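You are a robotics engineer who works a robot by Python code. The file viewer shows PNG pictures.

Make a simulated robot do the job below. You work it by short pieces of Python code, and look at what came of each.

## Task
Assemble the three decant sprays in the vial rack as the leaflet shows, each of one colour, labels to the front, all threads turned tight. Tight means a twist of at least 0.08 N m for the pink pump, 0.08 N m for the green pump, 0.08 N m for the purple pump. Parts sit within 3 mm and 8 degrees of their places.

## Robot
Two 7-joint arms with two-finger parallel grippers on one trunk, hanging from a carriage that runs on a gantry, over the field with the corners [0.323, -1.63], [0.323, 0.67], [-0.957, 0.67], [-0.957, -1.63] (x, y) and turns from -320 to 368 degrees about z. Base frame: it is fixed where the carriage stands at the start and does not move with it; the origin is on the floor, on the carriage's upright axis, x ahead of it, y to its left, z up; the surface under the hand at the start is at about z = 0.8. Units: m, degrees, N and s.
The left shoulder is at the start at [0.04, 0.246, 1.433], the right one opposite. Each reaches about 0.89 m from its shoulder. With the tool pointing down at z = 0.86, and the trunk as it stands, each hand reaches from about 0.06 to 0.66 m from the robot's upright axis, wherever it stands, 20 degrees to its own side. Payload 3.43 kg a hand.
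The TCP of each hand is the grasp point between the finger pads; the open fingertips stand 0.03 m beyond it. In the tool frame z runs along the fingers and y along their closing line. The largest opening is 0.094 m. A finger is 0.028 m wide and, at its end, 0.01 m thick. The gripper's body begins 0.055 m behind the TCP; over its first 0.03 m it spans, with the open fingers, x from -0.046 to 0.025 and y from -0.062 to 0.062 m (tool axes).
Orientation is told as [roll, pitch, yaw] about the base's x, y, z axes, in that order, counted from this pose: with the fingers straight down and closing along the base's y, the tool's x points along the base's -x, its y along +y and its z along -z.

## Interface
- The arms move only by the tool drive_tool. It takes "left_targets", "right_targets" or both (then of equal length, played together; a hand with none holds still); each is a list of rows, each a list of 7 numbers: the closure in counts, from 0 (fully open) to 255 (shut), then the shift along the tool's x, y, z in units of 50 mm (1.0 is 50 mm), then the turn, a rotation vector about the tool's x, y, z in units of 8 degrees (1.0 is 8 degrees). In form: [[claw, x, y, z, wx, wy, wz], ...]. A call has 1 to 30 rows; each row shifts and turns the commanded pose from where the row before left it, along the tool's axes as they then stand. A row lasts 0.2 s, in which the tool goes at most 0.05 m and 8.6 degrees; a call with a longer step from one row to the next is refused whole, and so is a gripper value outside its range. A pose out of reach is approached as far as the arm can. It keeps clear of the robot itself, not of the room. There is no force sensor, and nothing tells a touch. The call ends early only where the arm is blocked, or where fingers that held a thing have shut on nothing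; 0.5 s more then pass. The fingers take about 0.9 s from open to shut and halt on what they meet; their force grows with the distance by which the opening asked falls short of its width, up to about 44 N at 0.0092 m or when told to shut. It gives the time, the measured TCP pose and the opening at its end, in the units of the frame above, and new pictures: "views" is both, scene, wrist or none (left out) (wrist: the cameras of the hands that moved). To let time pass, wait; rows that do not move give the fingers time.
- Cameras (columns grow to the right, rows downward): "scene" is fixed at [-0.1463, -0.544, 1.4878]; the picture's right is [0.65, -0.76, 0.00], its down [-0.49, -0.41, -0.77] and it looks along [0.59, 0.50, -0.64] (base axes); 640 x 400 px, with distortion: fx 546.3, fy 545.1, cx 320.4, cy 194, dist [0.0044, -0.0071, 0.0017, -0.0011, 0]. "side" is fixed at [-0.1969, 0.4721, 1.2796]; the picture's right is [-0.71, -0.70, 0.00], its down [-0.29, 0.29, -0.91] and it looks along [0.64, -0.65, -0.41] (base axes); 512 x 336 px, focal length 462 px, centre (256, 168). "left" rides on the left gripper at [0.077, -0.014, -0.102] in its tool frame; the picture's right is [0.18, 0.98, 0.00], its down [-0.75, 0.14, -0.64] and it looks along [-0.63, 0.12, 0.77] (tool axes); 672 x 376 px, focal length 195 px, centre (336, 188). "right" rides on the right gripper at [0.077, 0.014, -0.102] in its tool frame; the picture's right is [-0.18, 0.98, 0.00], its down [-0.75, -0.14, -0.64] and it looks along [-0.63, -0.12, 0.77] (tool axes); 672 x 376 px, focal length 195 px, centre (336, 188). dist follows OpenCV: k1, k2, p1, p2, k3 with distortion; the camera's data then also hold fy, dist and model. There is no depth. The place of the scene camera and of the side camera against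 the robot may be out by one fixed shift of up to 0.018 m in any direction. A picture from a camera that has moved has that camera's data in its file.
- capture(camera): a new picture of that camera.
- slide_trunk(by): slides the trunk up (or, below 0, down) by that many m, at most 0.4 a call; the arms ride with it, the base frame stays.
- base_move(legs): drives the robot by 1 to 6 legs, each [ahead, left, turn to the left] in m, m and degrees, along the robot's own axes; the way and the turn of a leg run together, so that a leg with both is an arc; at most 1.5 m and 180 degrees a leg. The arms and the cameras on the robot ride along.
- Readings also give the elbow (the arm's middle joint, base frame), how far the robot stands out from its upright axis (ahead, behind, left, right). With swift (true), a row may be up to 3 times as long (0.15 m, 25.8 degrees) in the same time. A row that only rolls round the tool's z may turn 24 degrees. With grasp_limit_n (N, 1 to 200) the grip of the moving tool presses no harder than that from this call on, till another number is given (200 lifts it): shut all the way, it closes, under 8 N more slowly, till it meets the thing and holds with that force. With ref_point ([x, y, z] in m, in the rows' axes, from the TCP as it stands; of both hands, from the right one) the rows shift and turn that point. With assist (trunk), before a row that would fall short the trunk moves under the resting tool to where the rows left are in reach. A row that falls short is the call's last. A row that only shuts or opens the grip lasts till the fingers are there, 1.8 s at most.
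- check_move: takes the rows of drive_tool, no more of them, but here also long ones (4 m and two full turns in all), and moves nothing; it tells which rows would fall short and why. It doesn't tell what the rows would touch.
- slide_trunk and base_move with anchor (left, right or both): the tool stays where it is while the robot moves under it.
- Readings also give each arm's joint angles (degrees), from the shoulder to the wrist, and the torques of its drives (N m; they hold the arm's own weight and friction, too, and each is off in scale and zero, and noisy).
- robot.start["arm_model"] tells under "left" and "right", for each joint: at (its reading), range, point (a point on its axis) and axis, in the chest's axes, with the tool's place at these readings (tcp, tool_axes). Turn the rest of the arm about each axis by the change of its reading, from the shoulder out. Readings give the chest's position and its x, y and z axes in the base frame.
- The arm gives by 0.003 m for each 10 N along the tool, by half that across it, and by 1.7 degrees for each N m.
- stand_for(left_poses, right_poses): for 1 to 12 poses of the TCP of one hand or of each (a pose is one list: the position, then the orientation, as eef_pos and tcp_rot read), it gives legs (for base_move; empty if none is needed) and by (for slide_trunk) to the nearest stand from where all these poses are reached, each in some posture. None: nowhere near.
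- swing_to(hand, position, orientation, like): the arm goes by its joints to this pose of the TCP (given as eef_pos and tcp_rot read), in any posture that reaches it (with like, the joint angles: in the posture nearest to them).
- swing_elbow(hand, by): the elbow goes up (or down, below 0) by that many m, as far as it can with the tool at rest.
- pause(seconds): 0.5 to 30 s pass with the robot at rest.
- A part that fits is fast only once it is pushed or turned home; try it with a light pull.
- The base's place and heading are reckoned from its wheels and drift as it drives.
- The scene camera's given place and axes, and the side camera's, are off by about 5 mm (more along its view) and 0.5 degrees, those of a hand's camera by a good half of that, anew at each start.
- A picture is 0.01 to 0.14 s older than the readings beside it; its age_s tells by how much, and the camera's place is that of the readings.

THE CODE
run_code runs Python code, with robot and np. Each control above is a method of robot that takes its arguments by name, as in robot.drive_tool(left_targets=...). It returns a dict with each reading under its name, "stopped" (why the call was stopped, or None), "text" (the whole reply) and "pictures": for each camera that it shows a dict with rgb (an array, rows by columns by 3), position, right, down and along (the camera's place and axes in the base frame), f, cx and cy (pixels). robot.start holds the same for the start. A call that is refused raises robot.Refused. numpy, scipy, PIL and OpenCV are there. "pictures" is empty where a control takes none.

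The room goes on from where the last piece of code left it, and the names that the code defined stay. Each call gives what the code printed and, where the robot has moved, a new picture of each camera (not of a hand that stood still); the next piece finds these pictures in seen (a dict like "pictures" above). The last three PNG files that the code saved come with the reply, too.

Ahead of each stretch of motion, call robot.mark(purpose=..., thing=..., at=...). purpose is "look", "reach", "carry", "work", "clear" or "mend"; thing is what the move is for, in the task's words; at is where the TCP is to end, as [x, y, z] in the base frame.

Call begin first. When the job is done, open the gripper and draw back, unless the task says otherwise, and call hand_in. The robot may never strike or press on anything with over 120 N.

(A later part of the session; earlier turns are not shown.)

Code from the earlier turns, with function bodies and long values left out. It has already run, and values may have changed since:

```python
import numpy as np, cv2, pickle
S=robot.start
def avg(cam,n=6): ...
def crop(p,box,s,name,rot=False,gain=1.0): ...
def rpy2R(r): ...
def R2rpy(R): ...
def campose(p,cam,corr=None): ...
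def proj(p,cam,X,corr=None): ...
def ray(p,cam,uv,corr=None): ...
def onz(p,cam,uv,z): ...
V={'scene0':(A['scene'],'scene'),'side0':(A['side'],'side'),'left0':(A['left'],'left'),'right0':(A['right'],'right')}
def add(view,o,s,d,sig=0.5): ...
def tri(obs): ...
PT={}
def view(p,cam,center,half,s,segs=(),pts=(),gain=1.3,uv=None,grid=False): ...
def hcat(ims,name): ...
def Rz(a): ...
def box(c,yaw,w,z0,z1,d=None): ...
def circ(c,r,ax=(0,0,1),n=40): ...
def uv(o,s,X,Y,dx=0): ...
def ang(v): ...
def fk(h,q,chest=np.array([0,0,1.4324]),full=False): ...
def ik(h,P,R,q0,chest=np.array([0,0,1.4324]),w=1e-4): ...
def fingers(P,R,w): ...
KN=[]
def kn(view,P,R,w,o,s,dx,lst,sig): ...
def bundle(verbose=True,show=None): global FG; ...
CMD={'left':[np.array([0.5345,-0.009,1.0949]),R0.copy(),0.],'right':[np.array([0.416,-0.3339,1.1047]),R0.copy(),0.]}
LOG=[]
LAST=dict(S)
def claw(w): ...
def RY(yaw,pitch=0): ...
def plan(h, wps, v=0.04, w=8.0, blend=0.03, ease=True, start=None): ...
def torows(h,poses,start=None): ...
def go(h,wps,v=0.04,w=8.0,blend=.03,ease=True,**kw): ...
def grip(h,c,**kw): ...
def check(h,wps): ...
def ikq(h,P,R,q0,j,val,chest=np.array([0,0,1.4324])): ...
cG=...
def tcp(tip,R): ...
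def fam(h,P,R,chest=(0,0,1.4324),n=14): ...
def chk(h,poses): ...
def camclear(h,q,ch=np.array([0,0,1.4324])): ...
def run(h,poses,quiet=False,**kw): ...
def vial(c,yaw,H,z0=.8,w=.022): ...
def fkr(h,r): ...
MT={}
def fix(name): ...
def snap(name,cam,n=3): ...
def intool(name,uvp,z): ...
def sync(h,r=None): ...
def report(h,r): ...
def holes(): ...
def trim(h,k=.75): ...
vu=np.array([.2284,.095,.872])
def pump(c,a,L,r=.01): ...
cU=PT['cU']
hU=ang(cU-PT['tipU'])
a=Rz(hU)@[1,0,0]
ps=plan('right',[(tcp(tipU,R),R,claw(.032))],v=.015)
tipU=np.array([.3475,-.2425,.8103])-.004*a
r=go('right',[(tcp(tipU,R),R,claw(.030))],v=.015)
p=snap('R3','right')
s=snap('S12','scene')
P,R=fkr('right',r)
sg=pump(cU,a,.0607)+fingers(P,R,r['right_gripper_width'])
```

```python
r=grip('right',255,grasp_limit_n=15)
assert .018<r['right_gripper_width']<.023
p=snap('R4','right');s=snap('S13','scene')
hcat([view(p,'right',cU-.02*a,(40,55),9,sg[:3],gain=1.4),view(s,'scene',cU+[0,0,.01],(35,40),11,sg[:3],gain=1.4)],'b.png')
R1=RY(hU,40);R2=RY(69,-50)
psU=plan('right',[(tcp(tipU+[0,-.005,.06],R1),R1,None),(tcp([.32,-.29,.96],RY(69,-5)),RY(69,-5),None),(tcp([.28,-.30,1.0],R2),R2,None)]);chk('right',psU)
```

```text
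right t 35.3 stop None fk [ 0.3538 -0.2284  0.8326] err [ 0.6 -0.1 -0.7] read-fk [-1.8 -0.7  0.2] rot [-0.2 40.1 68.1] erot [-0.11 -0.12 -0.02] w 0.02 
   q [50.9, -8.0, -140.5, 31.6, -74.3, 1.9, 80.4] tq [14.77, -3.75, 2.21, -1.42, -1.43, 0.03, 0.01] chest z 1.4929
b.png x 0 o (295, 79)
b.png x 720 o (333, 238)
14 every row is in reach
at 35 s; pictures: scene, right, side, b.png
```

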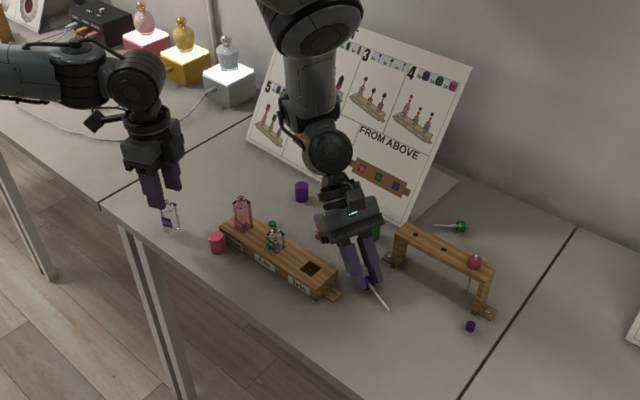

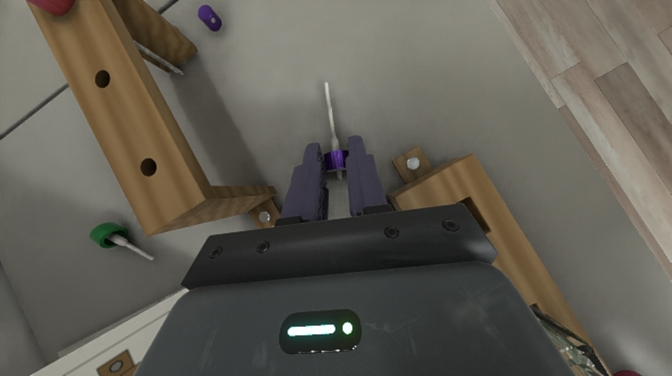

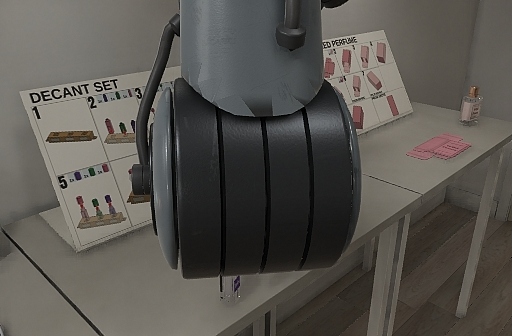

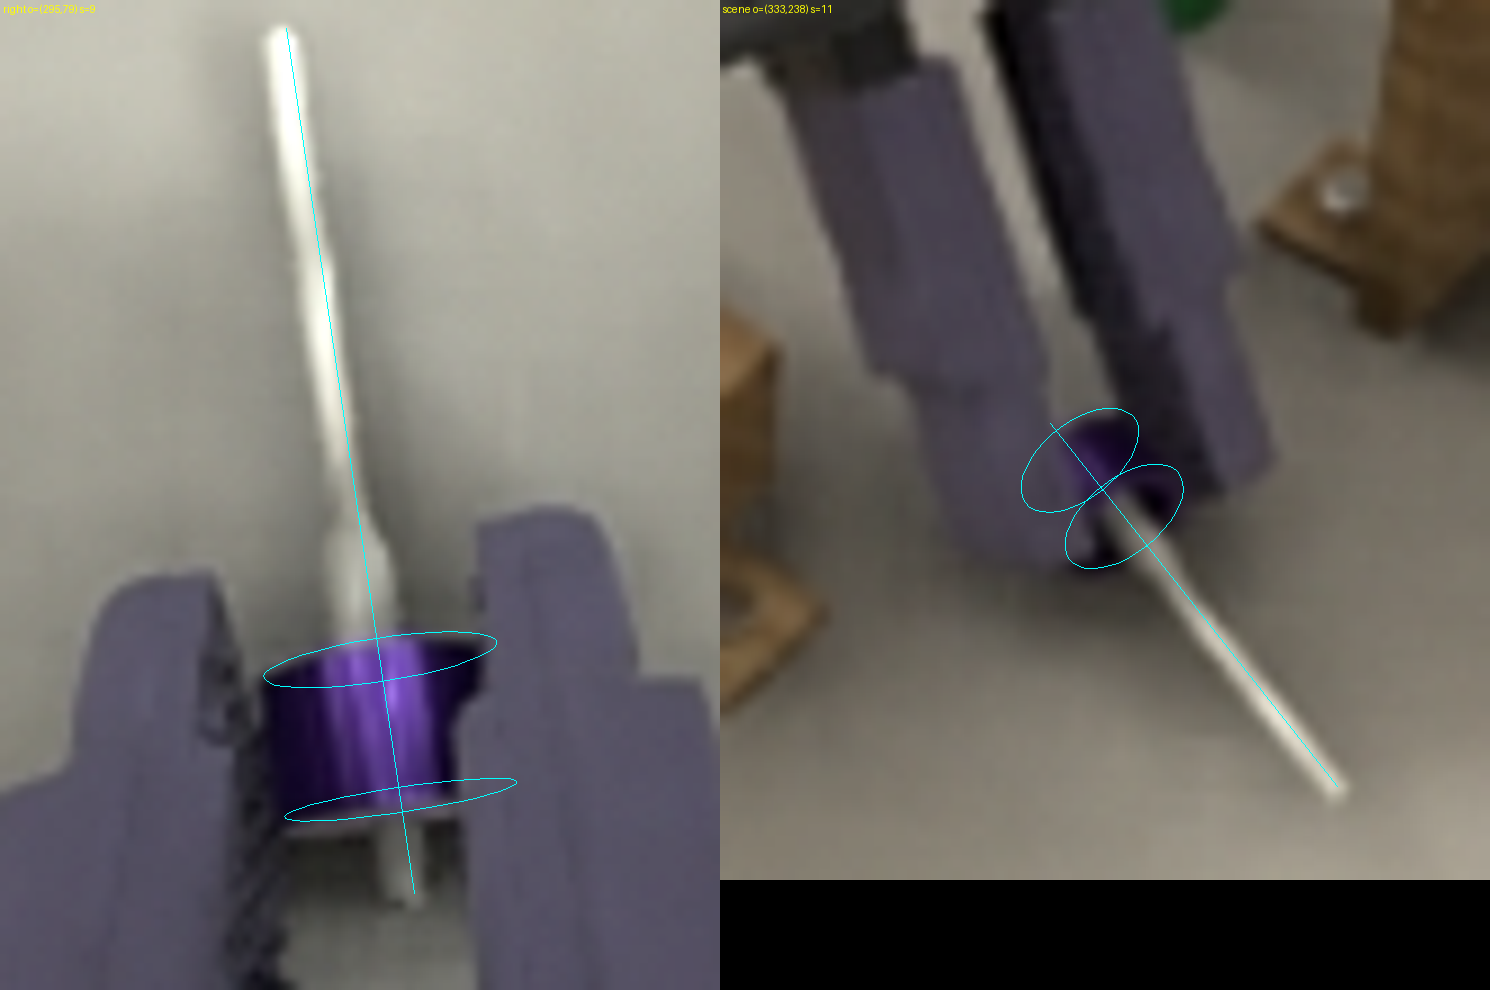

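```python
Pg,Rg=fkr('right',r);cU_t=Rg.T@(cU-Pg);tipU_t=Rg.T@(PT['tipU']-Pg);print(cU_t,tipU_t)
robot.mark(purpose='carry',thing='purple pump',at=tcp([.28,-.30,1.0],R2).tolist())
r=run('right',psU)
p=snap('R5','right');s=snap('S14','scene')
hcat([view(V['R4'][0],'right',None,(40,55),9,uv=(335,134),gain=1.4),view(p,'right',None,(40,55),9,uv=(335,134),gain=1.4)],'b.png')
print('left',fkr('left',r)[0])
robot.mark(purpose='reach',thing='purple vial',at=[float(vu[0]),float(vu[1]),.871])
r=robot.slide_trunk(by=-0.038);LAST.update(r);print(r['stopped'])
for h in CMD: sync(h);report(h,r)
p=snap('L11','left');P,R=fkr('left',r)
hcat([view(p,'left',None,(45,45),11,vial(vu,20,.072,w=.023)+fingers(P,R,r['left_gripper_width']),uv=(336,155),gain=1.4)],'a.png')
```

```text
[-0.0023  0.0009  0.0267] [0.0439 0.0009 0.0675]
right t 38.5 stop None fk [ 0.272  -0.3226  1.019 ] err [ 0.2 -1.2 -0.3] read-fk [-1.7  0.3  0.8] rot [ -0.6 -49.7  69.4] erot [-0.38 -0.3  -0.08] w 0.0199 
   q [60.6, 85.6, -125.3, 111.4, 0.4, 20.3, 34.1] tq [4.36, 6.67, 5.07, 3.17, 1.05, 0.78, 0.03] chest z 1.4927
b.png x 0 o (295, 79)
b.png x 720 o (295, 79)
left [0.232 0.097 0.91 ]
None
left t 39.6 stop None fk [0.2287 0.0958 0.8723] err [0. 0. 0.] read-fk [2.3 0.9 0.1] rot [ -0.1  -0.2 -69.8] erot [ 0. -0. -0.] w 0.0405 
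   q [-19.6, 15.2, -33.6, 108.1, -11.3, -83.3, -22.1] tq [2.24, -1.44, 1.98, 9.4, 0.01, -0.36, 0.17] chest z 1.4553
right t 39.6 stop None fk [ 0.2693 -0.3229  0.9821] err [0. 0. 0.] read-fk [2.  0.7 0.2] rot [ -0.5 -49.7  69.3] erot [-0. -0. -0.] w 0.0199 
   q [60.3, 85.7, -124.9, 111.5, 0.2, 20.3, 34.1] tq [4.05, 6.34, 4.93, 3.54, 1.04, 0.76, 0.06] chest z 1.4553
a.png x 0 o (291, 110)
at 40 s; pictures: scene, right, left, side, b.png, a.png
```

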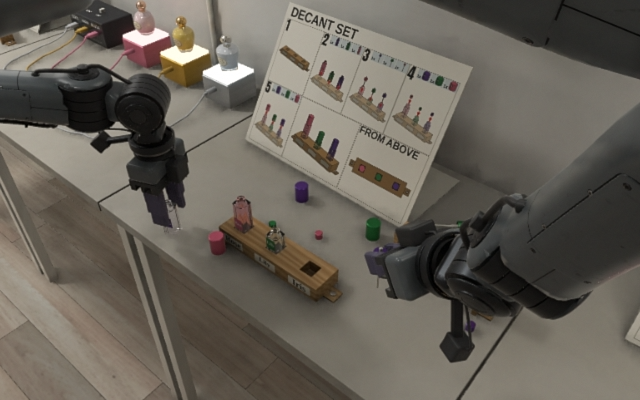

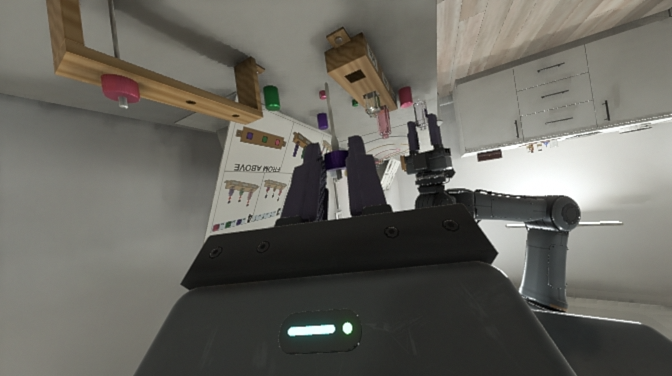

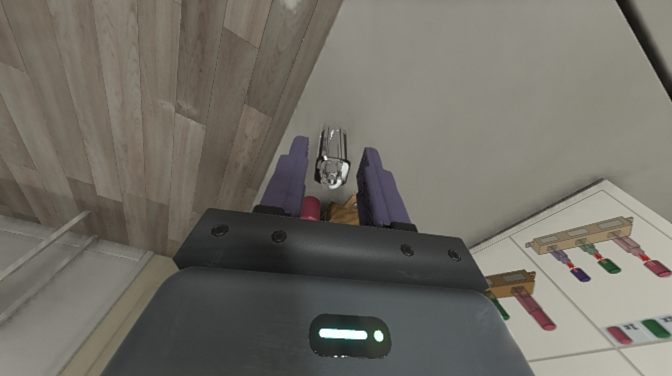

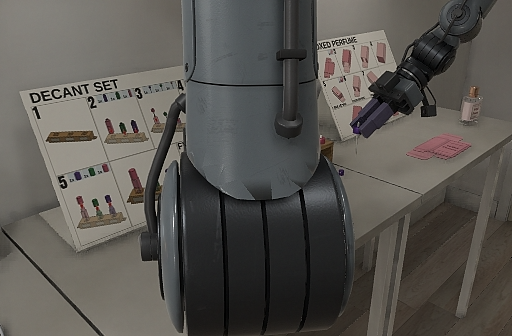

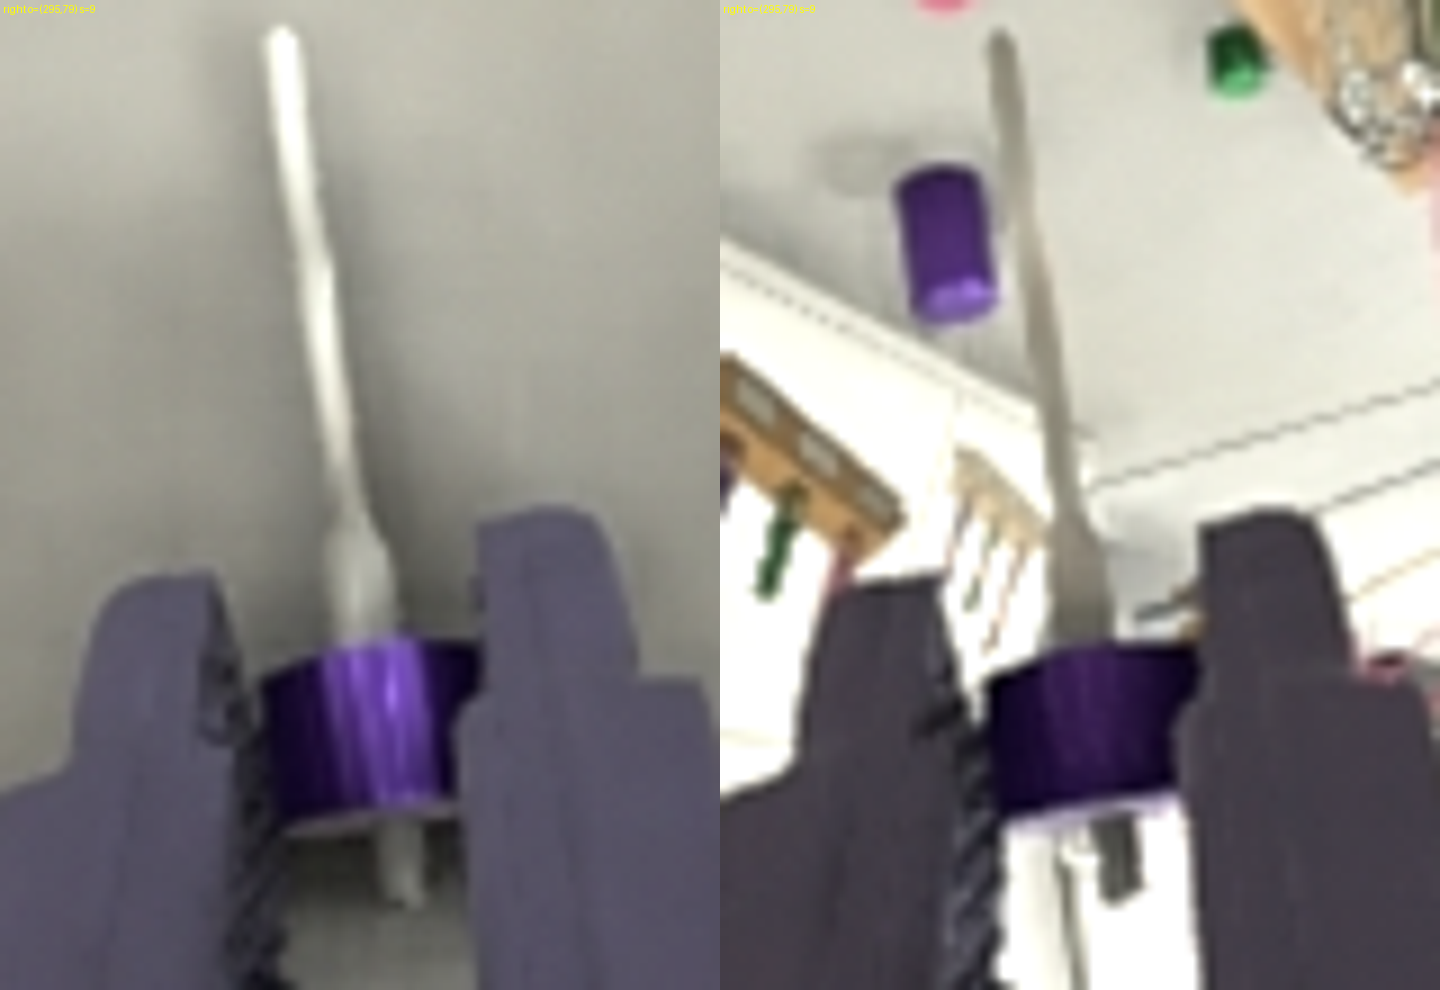

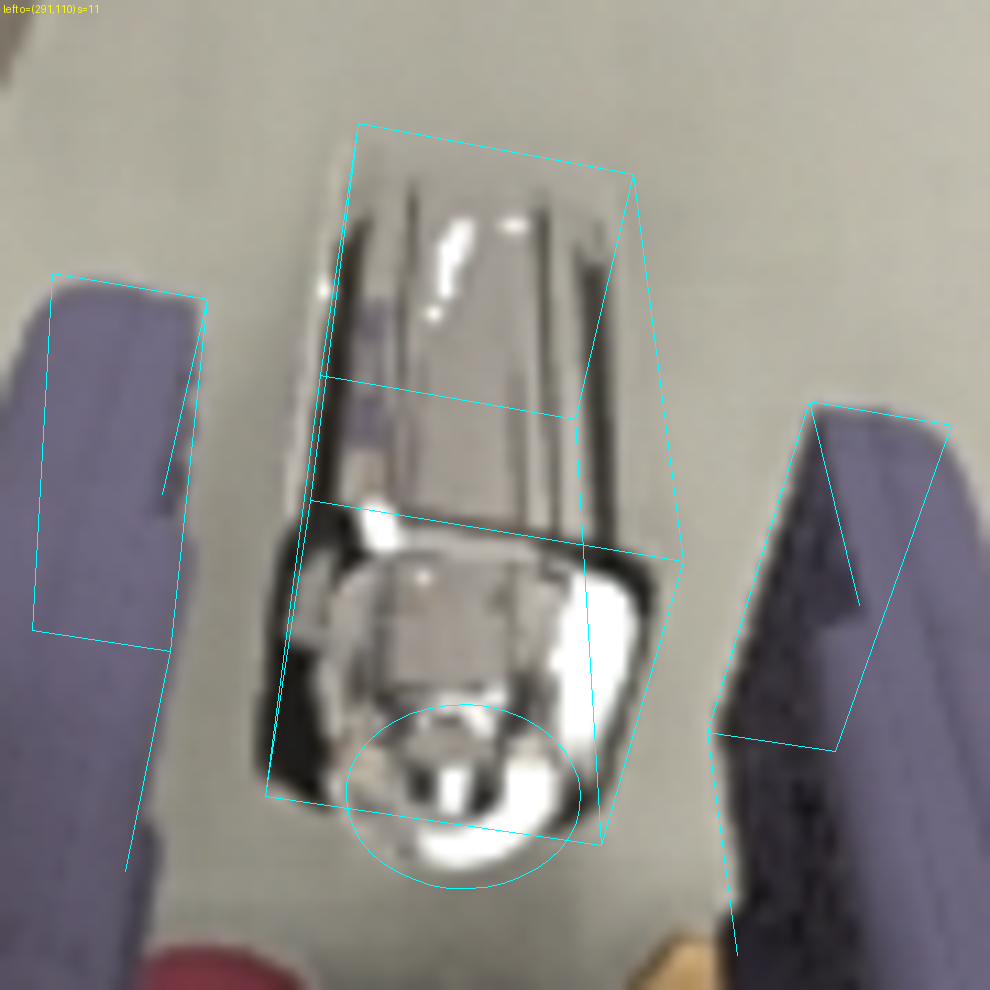

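```python
for l in LOG: print(l[2]['time'],l[2]['chest position'],l[2]['trunk travel left (down, up)'],l[2]['chest axes'][0],l[2]['chest axes'][1])
print(LAST['chest position'],LAST['trunk travel left (down, up)'])
def fkr(h,r):
    p,R=fk(h,r[h+'_joint angles'],np.zeros(3));C=np.array(r['chest axes']).T
    z=1.433+.115-r['trunk travel left (down, up)'][1]
    b=r.get('base',np.zeros(3))
    return C@p+np.array([b[0],b[1],z]),C@R
E=[]
for l in LOG+[('left',0,LAST),('right',0,LAST)]:
    e=(np.array(l[2][l[0]+'_eef_pos'])-fkr(l[0],l[2])[0])*1000;E.append(e);print(l[0],e.round(1))
print(np.mean(E,0),np.std(E,0))
for n in V:
    if V[n][1] in MT: fix(n)
PLf,RLf=fkr('left',S);PRf,RRf=fkr('right',S)
KN[:]=[(v,)+((PLf,RLf) if P[1]>-.1 else (PRf,RRf))+(sx,sy,w,u,sig) for v,P,R,sx,sy,w,u,sig in KN]
bundle(show=['h','v','s1','cU'])
```

```text
1.2 [-0.0002, 0.0004, 1.4324] [-0.666, 0.115] [1.0, 0.0, 0.0] [0.0, 1.0, 0.0]
4.3 [-0.0003, 0.0004, 1.4324] [-0.666, 0.115] [1.0, 0.0, -0.0001] [0.0, 1.0, 0.0]
5.5 [-0.0002, 0.0004, 1.4324] [-0.666, 0.115] [1.0, 0.0, 0.0] [0.0, 1.0, 0.0]
7.1 [-0.0002, 0.0004, 1.4324] [-0.666, 0.115] [1.0, 0.0, 0.0] [0.0, 1.0, 0.0]
13.7 [-0.0005, 0.0005, 1.4945] [-0.726, 0.055] [1.0, 0.0, -0.0001] [0.0, 1.0, 0.0]
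14.8 [-0.0006, 0.0005, 1.4945] [-0.726, 0.055] [1.0, 0.0, -0.0001] [0.0, 1.0, 0.0]
16.4 [-0.0006, 0.0008, 1.4947] [-0.726, 0.055] [1.0, 0.0, -0.0001] [0.0, 1.0, 0.0004]
17.5 [-0.0005, 0.0005, 1.4944] [-0.726, 0.055] [1.0, 0.0, 0.0] [0.0, 1.0, 0.0]
20.0 [-0.0004, 0.0004, 1.4945] [-0.726, 0.055] [1.0, 0.0, 0.0001] [0.0, 1.0, -0.0001]
22.5 [-0.0005, 0.0005, 1.4945] [-0.726, 0.055] [1.0, 0.0, 0.0] [0.0, 1.0, 0.0]
25.4 [-0.0006, 0.0006, 1.4945] [-0.726, 0.055] [1.0, 0.0, -0.0001] [0.0, 1.0, 0.0001]
26.6 [-0.0005, 0.0006, 1.4946] [-0.726, 0.055] [1.0, 0.0, 0.0] [0.0, 1.0, 0.0002]
27.4 [-0.0005, 0.0005, 1.4944] [-0.726, 0.055] [1.0, 0.0, 0.0] [0.0, 1.0, 0.0]
29.7 [-0.0006, 0.0006, 1.4945] [-0.726, 0.055] [1.0, 0.0, -0.0001] [0.0, 1.0, 0.0001]
32.7 [0.0017, 0.0002, 1.4924] [-0.726, 0.055] [1.0, 0.0, 0.0] [0.0, 1.0, 0.0]
34.0 [0.0017, 0.0001, 1.4929] [-0.726, 0.055] [1.0, 0.0, 0.0] [0.0, 1.0, -0.0001]
35.3 [0.0017, 0.0002, 1.4929] [-0.726, 0.055] [1.0, 0.0, 0.0] [0.0, 1.0, 0.0]
38.5 [0.0016, 0.0002, 1.4927] [-0.726, 0.055] [1.0, 0.0, -0.0001] [0.0, 1.0, 0.0]
[-0.0009, -0.0003, 1.4553] [-0.688, 0.093]
left [ 0.  -0.6 -0.9]
left [-0.   0.4 -0.2]
left [-0.9  0.4 -0.3]
left [-0.9  0.5 -0.4]
left [ 0.6 -1.4  1. ]
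left [-0.   1.7 -0.3]
left [-0.9  0.3 -0.1]
left [0.2 0.1 0. ]
left [ 0.8 -0.6  0.5]
left [ 0.  -0.5  0.7]
left [-0.2  0.4  0.4]
left [-1.5  0.   0.2]
left [0.8 0.  1.1]
left [0.6 2.1 0.8]
right [ 1.4 -1.7 -1.3]
right [-0.   0.5  0.2]
right [-0.1 -0.5  0.1]
right [-0.1  0.5  0.5]
left [1.4 0.6 0.4]
right [1.1 0.4 0.5]
[0.1179 0.136  0.1558] [0.7779 0.8712 0.5881]
scene0 rms 0.23  []
side0 rms 0.22  []
right0 rms 0.31 [-0.7 -0.2 -0.2] [('capG', [1.3, 0.2])]
left0 rms 0.26 [-0.1  0.1 -0. ] []
L1 rms 0.39 [-0.3  0.2 -0. ] [('vU', [-0.1, 1.0])]
L4 rms 0.15 [ 0.3 -0.4  0.5] []
R1 rms 0.12 [0.6 0.4 0.4] []
L8 rms 0.18 [ 0.2  0.2 -0.4] []
L9 rms 0.21 [-0.3 -0.  -0.1] []
R2 rms 0.13 [ 0.6 -0.2  0.1] []
fingers [[-1.3, 0.2], [0.5, -0.1], [0.3, -0.6], [-0.3, 0.2], [0.3, -0.2], [0.2, 0.3], [-0.1, 0.3], [-0.1, -0.5], [0.3, -0.1], [0.7, 0.0], [-0.3, -0.4], [-0.8, -0.2], [-0.6, 0.6], [-0.3, -0.1], [-0.1, -0.7], [0.2, 0.2]] [0.0136 0.0007 0.0299]
scene [9.8964 8.286  5.3724] [-0.4853  0.3309  0.2924]
side [0.3039 6.5021 4.1055] [ 0.229  -0.1055 -0.4855]
left [ 0.9754 -1.0515  0.1649] [ 0.1763 -0.0237  0.2713]
right [-0.9405  0.2351  0.3833] [-0.1315  0.1139  0.2633]
cU [ 0.3468 -0.2427  0.8113]
h1BL [ 0.3112 -0.0024  0.829 ]
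h1BR [ 0.3111 -0.0255  0.8285]
h1FL [ 0.2863 -0.0022  0.8291]
h1FR [ 0.2868 -0.0267  0.8291]
h2BL [ 0.3111 -0.0777  0.829 ]
h2BR [ 0.3103 -0.1018  0.8295]
h2FL [ 0.2861 -0.0773  0.8294]
h2FR [ 0.2865 -0.1019  0.8298]
h3BL [ 0.3112 -0.1534  0.8284]
h3BR [ 0.3109 -0.177   0.8293]
h3FL [ 0.2865 -0.1529  0.8297]
h3FR [ 0.286  -0.1771  0.8298]
s1 [ 0.4233 -0.2748  0.8798]
vG [0.3323 0.2041 0.858 ]
vP [0.3829 0.2187 0.8835]
vU [0.2299 0.0952 0.871 ]
at 40 s; pictures: none, as the robot has not moved
```

```python
for h in CMD: sync(h)
H=[np.array([.2986,y,.829]) for y in(-.0148,-.0899,-.165)]
def holes(): return sum([box(h,0,.025,.829,.829)[:1] for h in H],[])
g=np.array([.2286,.0954,.871])
r=run('left',[(g,RY(-70),claw(.033)),(g,RY(-70),255)],grasp_limit_n=15)
zg=fkr('left',r)[0][2]
assert .02<r['left_gripper_width']<.0255
robot.mark(purpose='carry',thing='purple vial',at=[.2985,-.165,.881])
r=go('left',[([g[0],g[1],.925],None,None),([.245,-.10,.925],RY(-85),None),([.2985,-.165,.925],RY(-90),None),([.2985,-.165,zg+.036],RY(-90),None)],blend=.025)
p=snap('L12','left');s=snap('S15','scene');d=snap('D15','side')
P,R=fkr('left',r)
hcat([view(p,'left',None,(30,40),12,uv=(336,145),gain=1.4),view(p,'left',None,(30,40),12,holes()+vial(P,0,.072,z0=P[2]-(zg-.8),w=.023),uv=(336,145),gain=1.4)],'b.png')
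hcat([view(s,'scene',H[2]+[0,0,.01],(20,20),16,holes()),view(d,'side',H[2]+[0,0,.01],(20,20),16,holes())],'a.png')
```

```text
left t 41.4 stop None fk [0.2292 0.0953 0.8714] err [ 0.6 -0.1  0.4] read-fk [ 0.7 -0.4  0.3] rot [ -0.   -0.3 -70.2] erot [-0.25 -0.05 -0.22] w 0.0231 
   q [-19.5, 15.3, -33.8, 108.0, -11.5, -83.1, -22.1] tq [2.67, -2.04, 1.77, 10.5, -0.05, -0.46, 0.16] chest z 1.4552
left t 45.8 stop None fk [ 0.2987 -0.1651  0.9074] err [ 0.2 -0.1 -0. ] read-fk [-1.6  0.3 -0.3] rot [  0.2   0.  -90. ] erot [ 0.01 -0.22  0.  ] w 0.0231 
   q [57.7, -20.6, -110.0, 58.8, -67.5, -21.9, 80.4] tq [13.88, -8.73, 8.19, 3.64, 0.01, -0.51, 0.12] chest z 1.4556
b.png x 0 o (306, 105)
b.png x 720 o (306, 105)
a.png x 0 o (291, 245)
a.png x 640 o (284, 185)
at 46 s; pictures: scene, left, side, b.png, a.png
```

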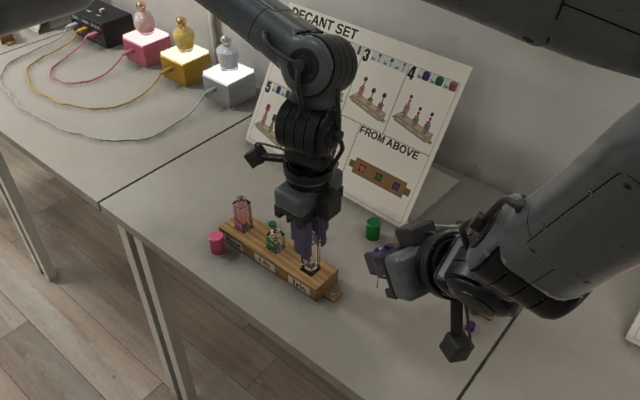

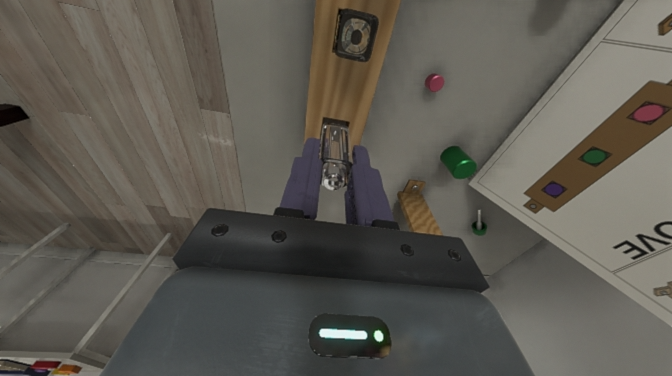

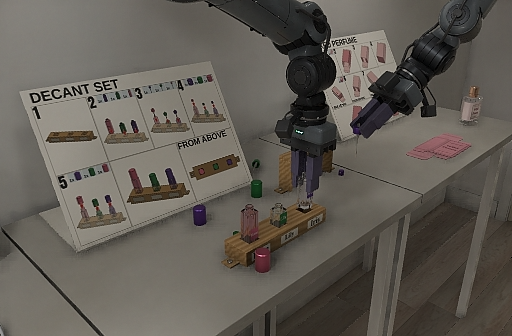

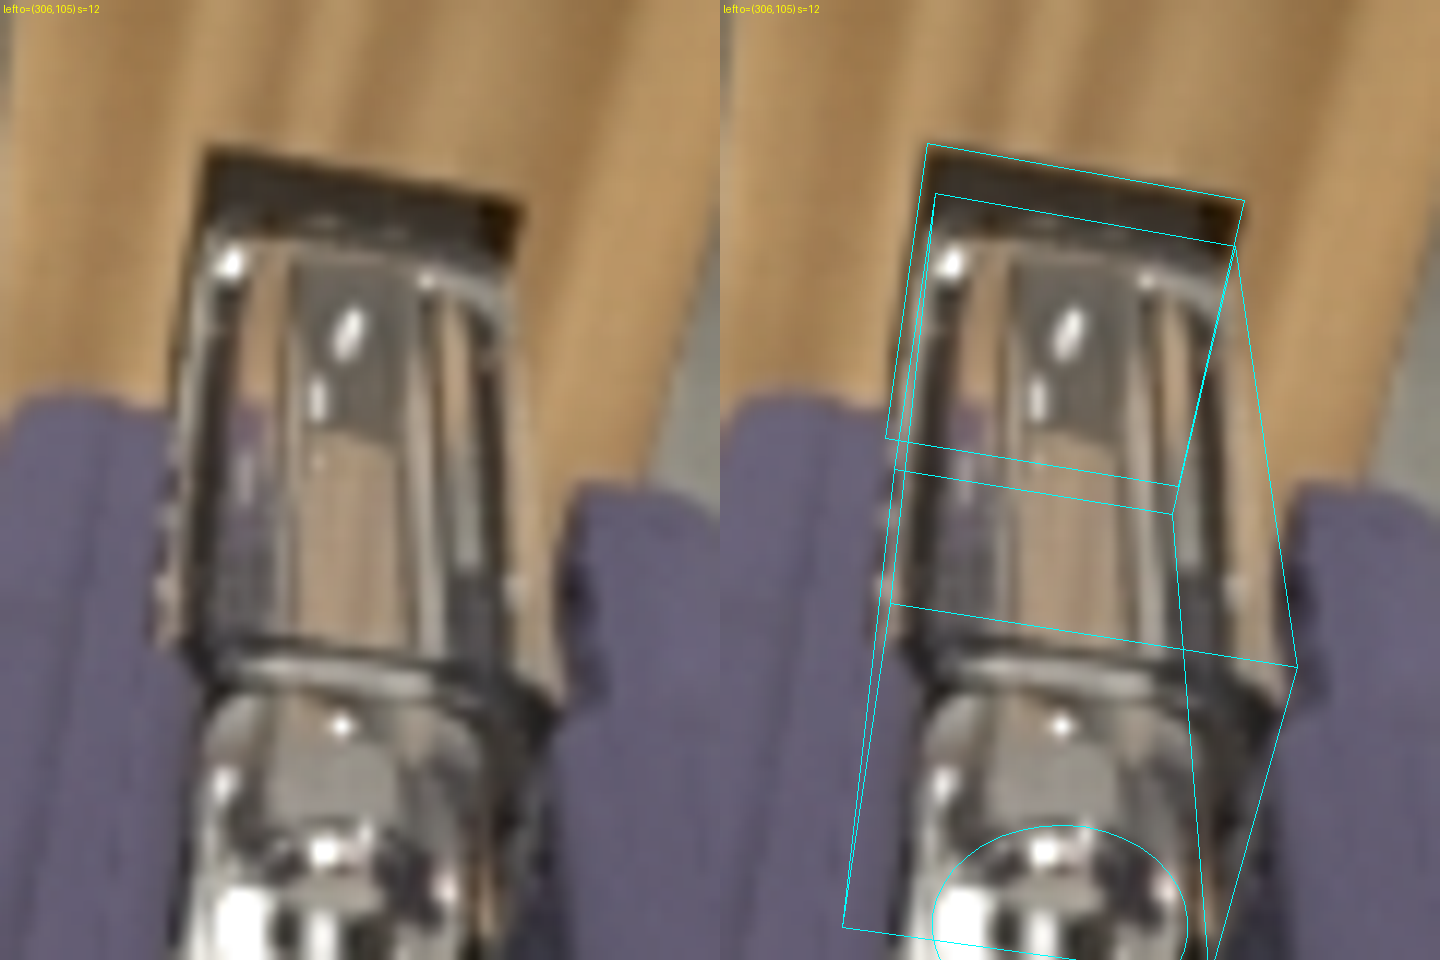

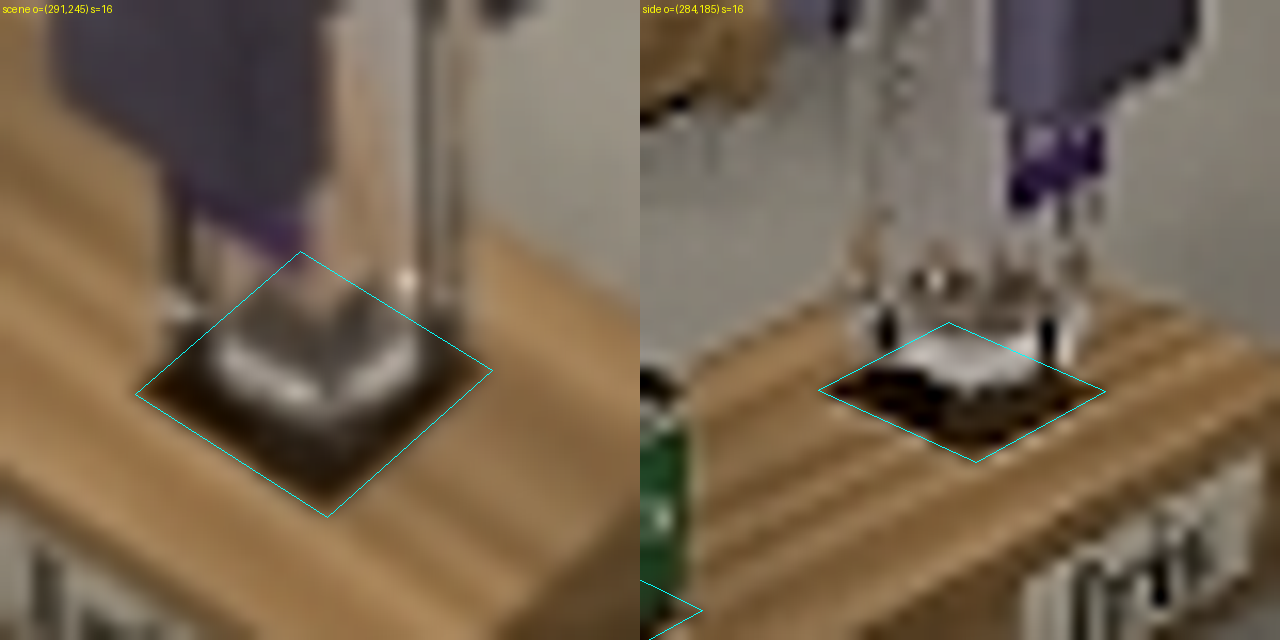

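```python
ps=plan('left',[([.2986,-.1643,zg+.031],RY(-90),None),([.2986,-.1643,zg+.0088],RY(-90),None)],v=.008,blend=.003);chk('left',ps)
r=run('left',ps)
p=snap('L13','left')
hcat([view(p,'left',None,(30,40),12,uv=(336,145),gain=1.4),view(p,'left',None,(35,40),12,uv=(360,40),gain=1.4)],'b.png')
p=V['L12'][0]
hcat([view(p,'left',None,(90,120),5,pts=[PT[k] for k in PT],uv=(410,120),gain=1.3),view(p,'left',PT['butP'],15,16,gain=1.5)],'a.png')
```

```text
5 every row is in reach
left t 47.0 stop None fk [ 0.2978 -0.1639  0.8807] err [-0.8  0.4  0.5] read-fk [-0.  -0.3  0.2] rot [  0.1   0.  -90. ] erot [ 0.04 -0.13 -0.02] w 0.0231 
   q [54.9, -21.8, -112.3, 53.4, -64.0, -21.3, 76.7] tq [12.69, -9.54, 6.91, 3.36, 0.48, -0.53, 0.16] chest z 1.4557
b.png x 0 o (306, 105)
b.png x 720 o (325, 0)
a.png x 0 o (320, 0)
a.png x 900 o (421, 68)
at 47 s; pictures: scene, left, side, b.png, a.png
```

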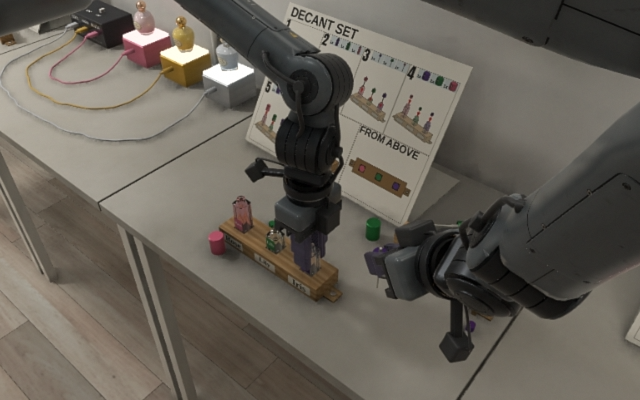

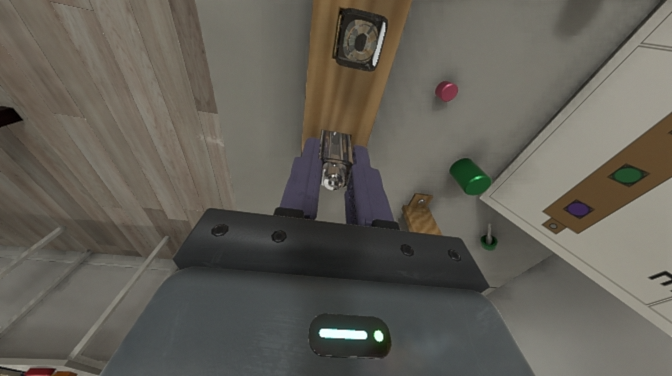

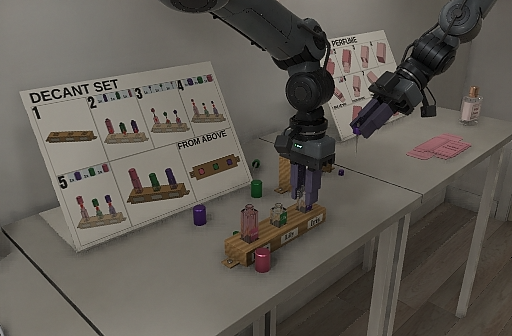

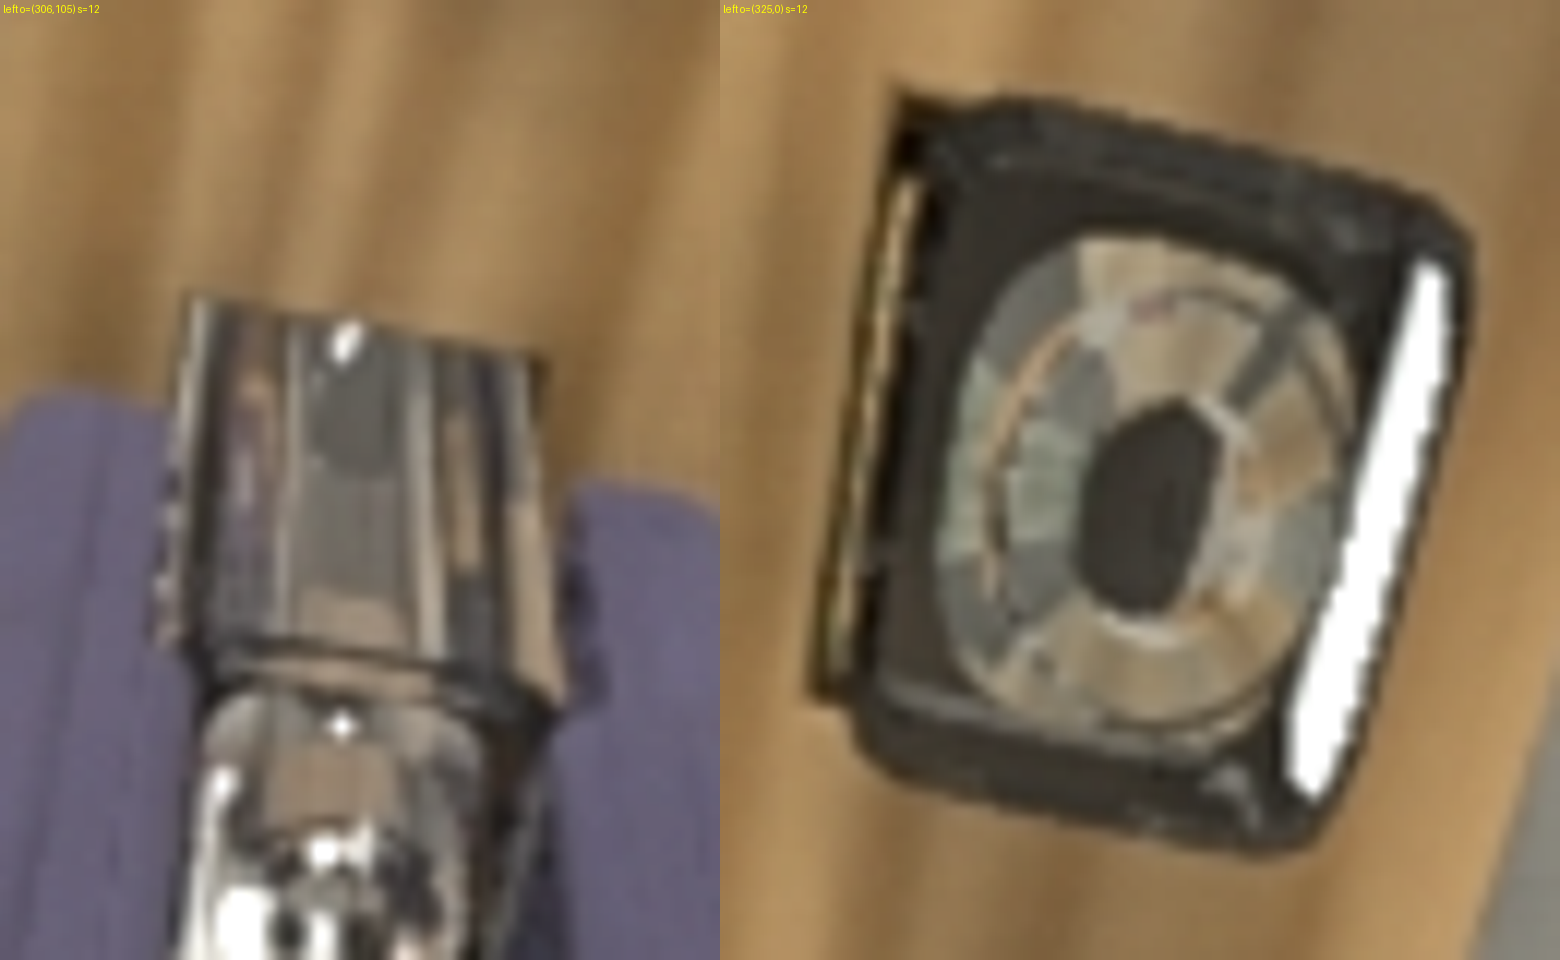

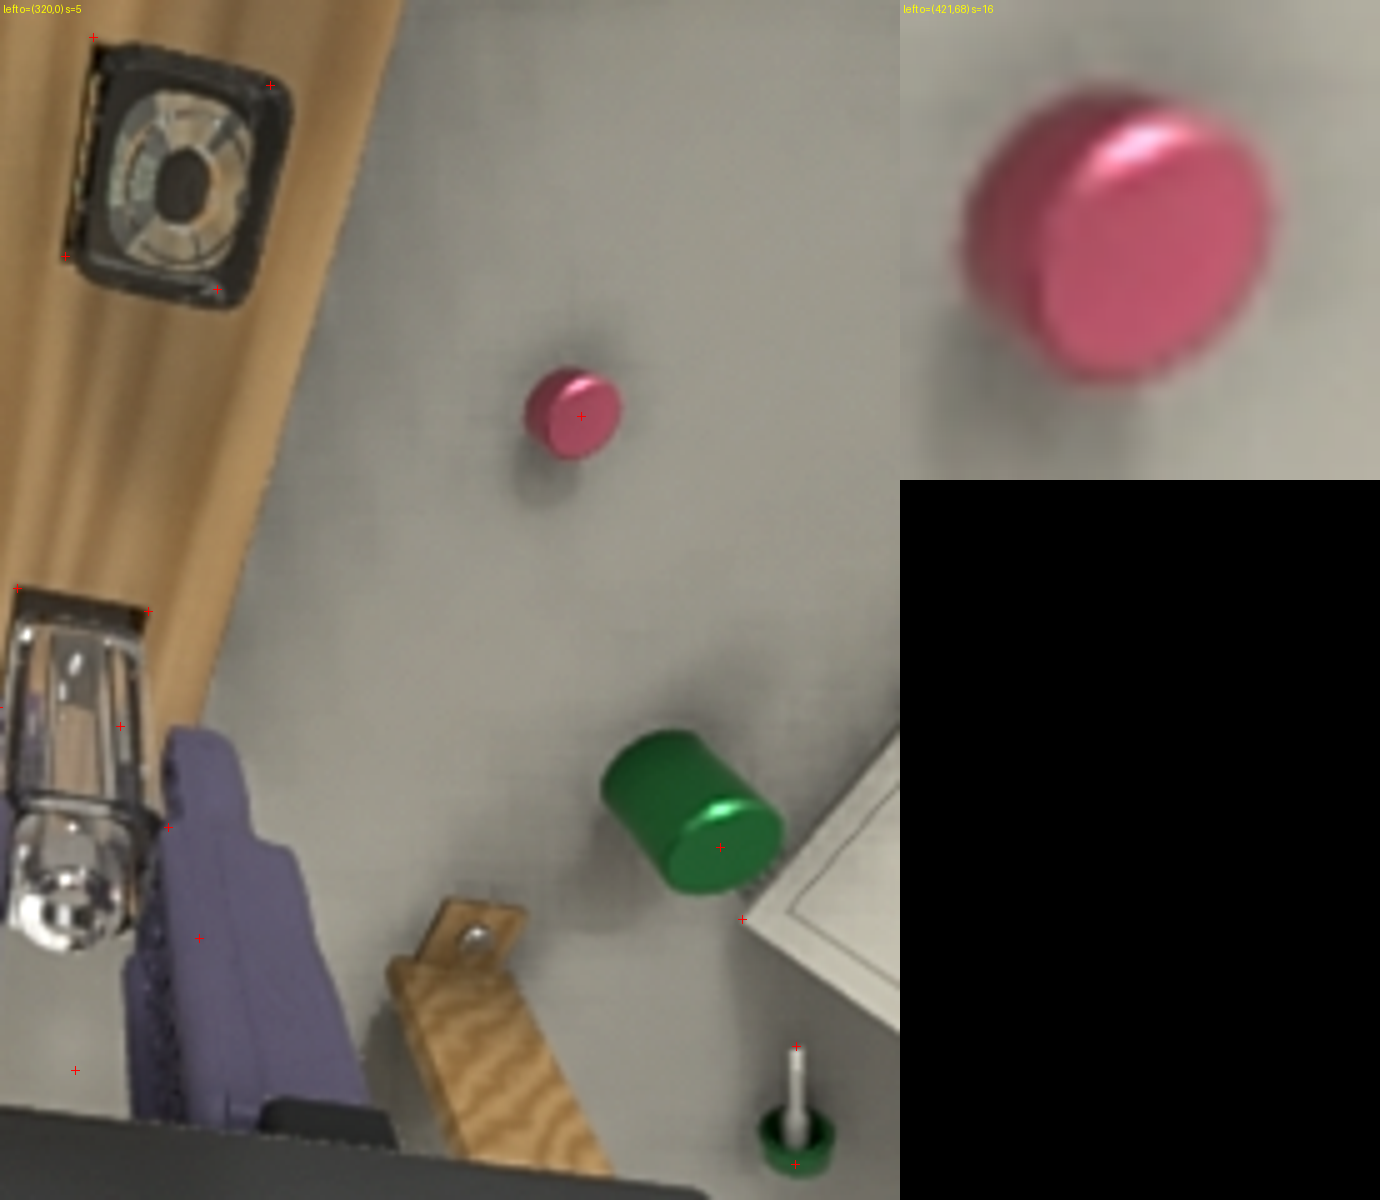

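```python
robot.mark(purpose='clear',thing='purple vial',at=[.27,.2,.96])
ps=[(CMD['left'][0],CMD['left'][1],claw(.04))]
ps+=plan('left',[([.2986,-.1643,.96],RY(-90),None),([.27,.20,.96],RY(-90),None)],blend=.022,start=ps[0]);chk('left',ps)
r=run('left',ps)
p=snap('R6','right');s=snap('S16','scene');d=snap('D16','side')
P,R=fkr('right',r);c=P+R@cU_t;t=P+R@tipU_t;ax=(c-t)/np.linalg.norm(c-t);print(c,t,ax)
sg=pump(c,ax,np.linalg.norm(c-t))
hcat([view(s,'scene',(c+t)/2,(20,32),14,pts=[t,c],gain=1.5),view(d,'side',(c+t)/2,(16,26),17,pts=[t,c],gain=1.5)],'a.png')
hcat([view(p,'right',None,(85,62),8,holes(),pts=[PT[k] for k in PT if k[:3] in('cap','but')],uv=(335,85),gain=1.3)],'b.png')
hcat([view(s,'scene',H[1]+[0,0,.03],(60,50),7,gain=1.5),view(d,'side',H[1]+[0,0,.03],(45,40),8,gain=1.5)],'c.png')
```

```text
14 every row is in reach
left t 50.8 stop None fk [0.2701 0.1996 0.9603] err [ 0.1 -0.4  0.3] read-fk [ 0.2 -0.1 -0.4] rot [  0.2   0.  -90.1] erot [ 0.04 -0.17 -0.08] w 0.0403 
   q [71.8, 43.2, -119.6, 121.5, -58.6, -32.6, 72.5] tq [13.83, 0.03, 7.56, 4.77, -0.11, -0.4, 0.12] chest z 1.4554
[ 0.277  -0.3015  0.9657] [ 0.2778 -0.3004  0.9041] [-0.0134 -0.0176  0.9998]
a.png x 0 o (358, 241)
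a.png x 560 o (341, 119)
b.png x 0 o (250, 23)
c.png x 0 o (215, 184)
c.png x 840 o (234, 169)
at 51 s; pictures: scene, left, side, a.png, b.png, c.png
```

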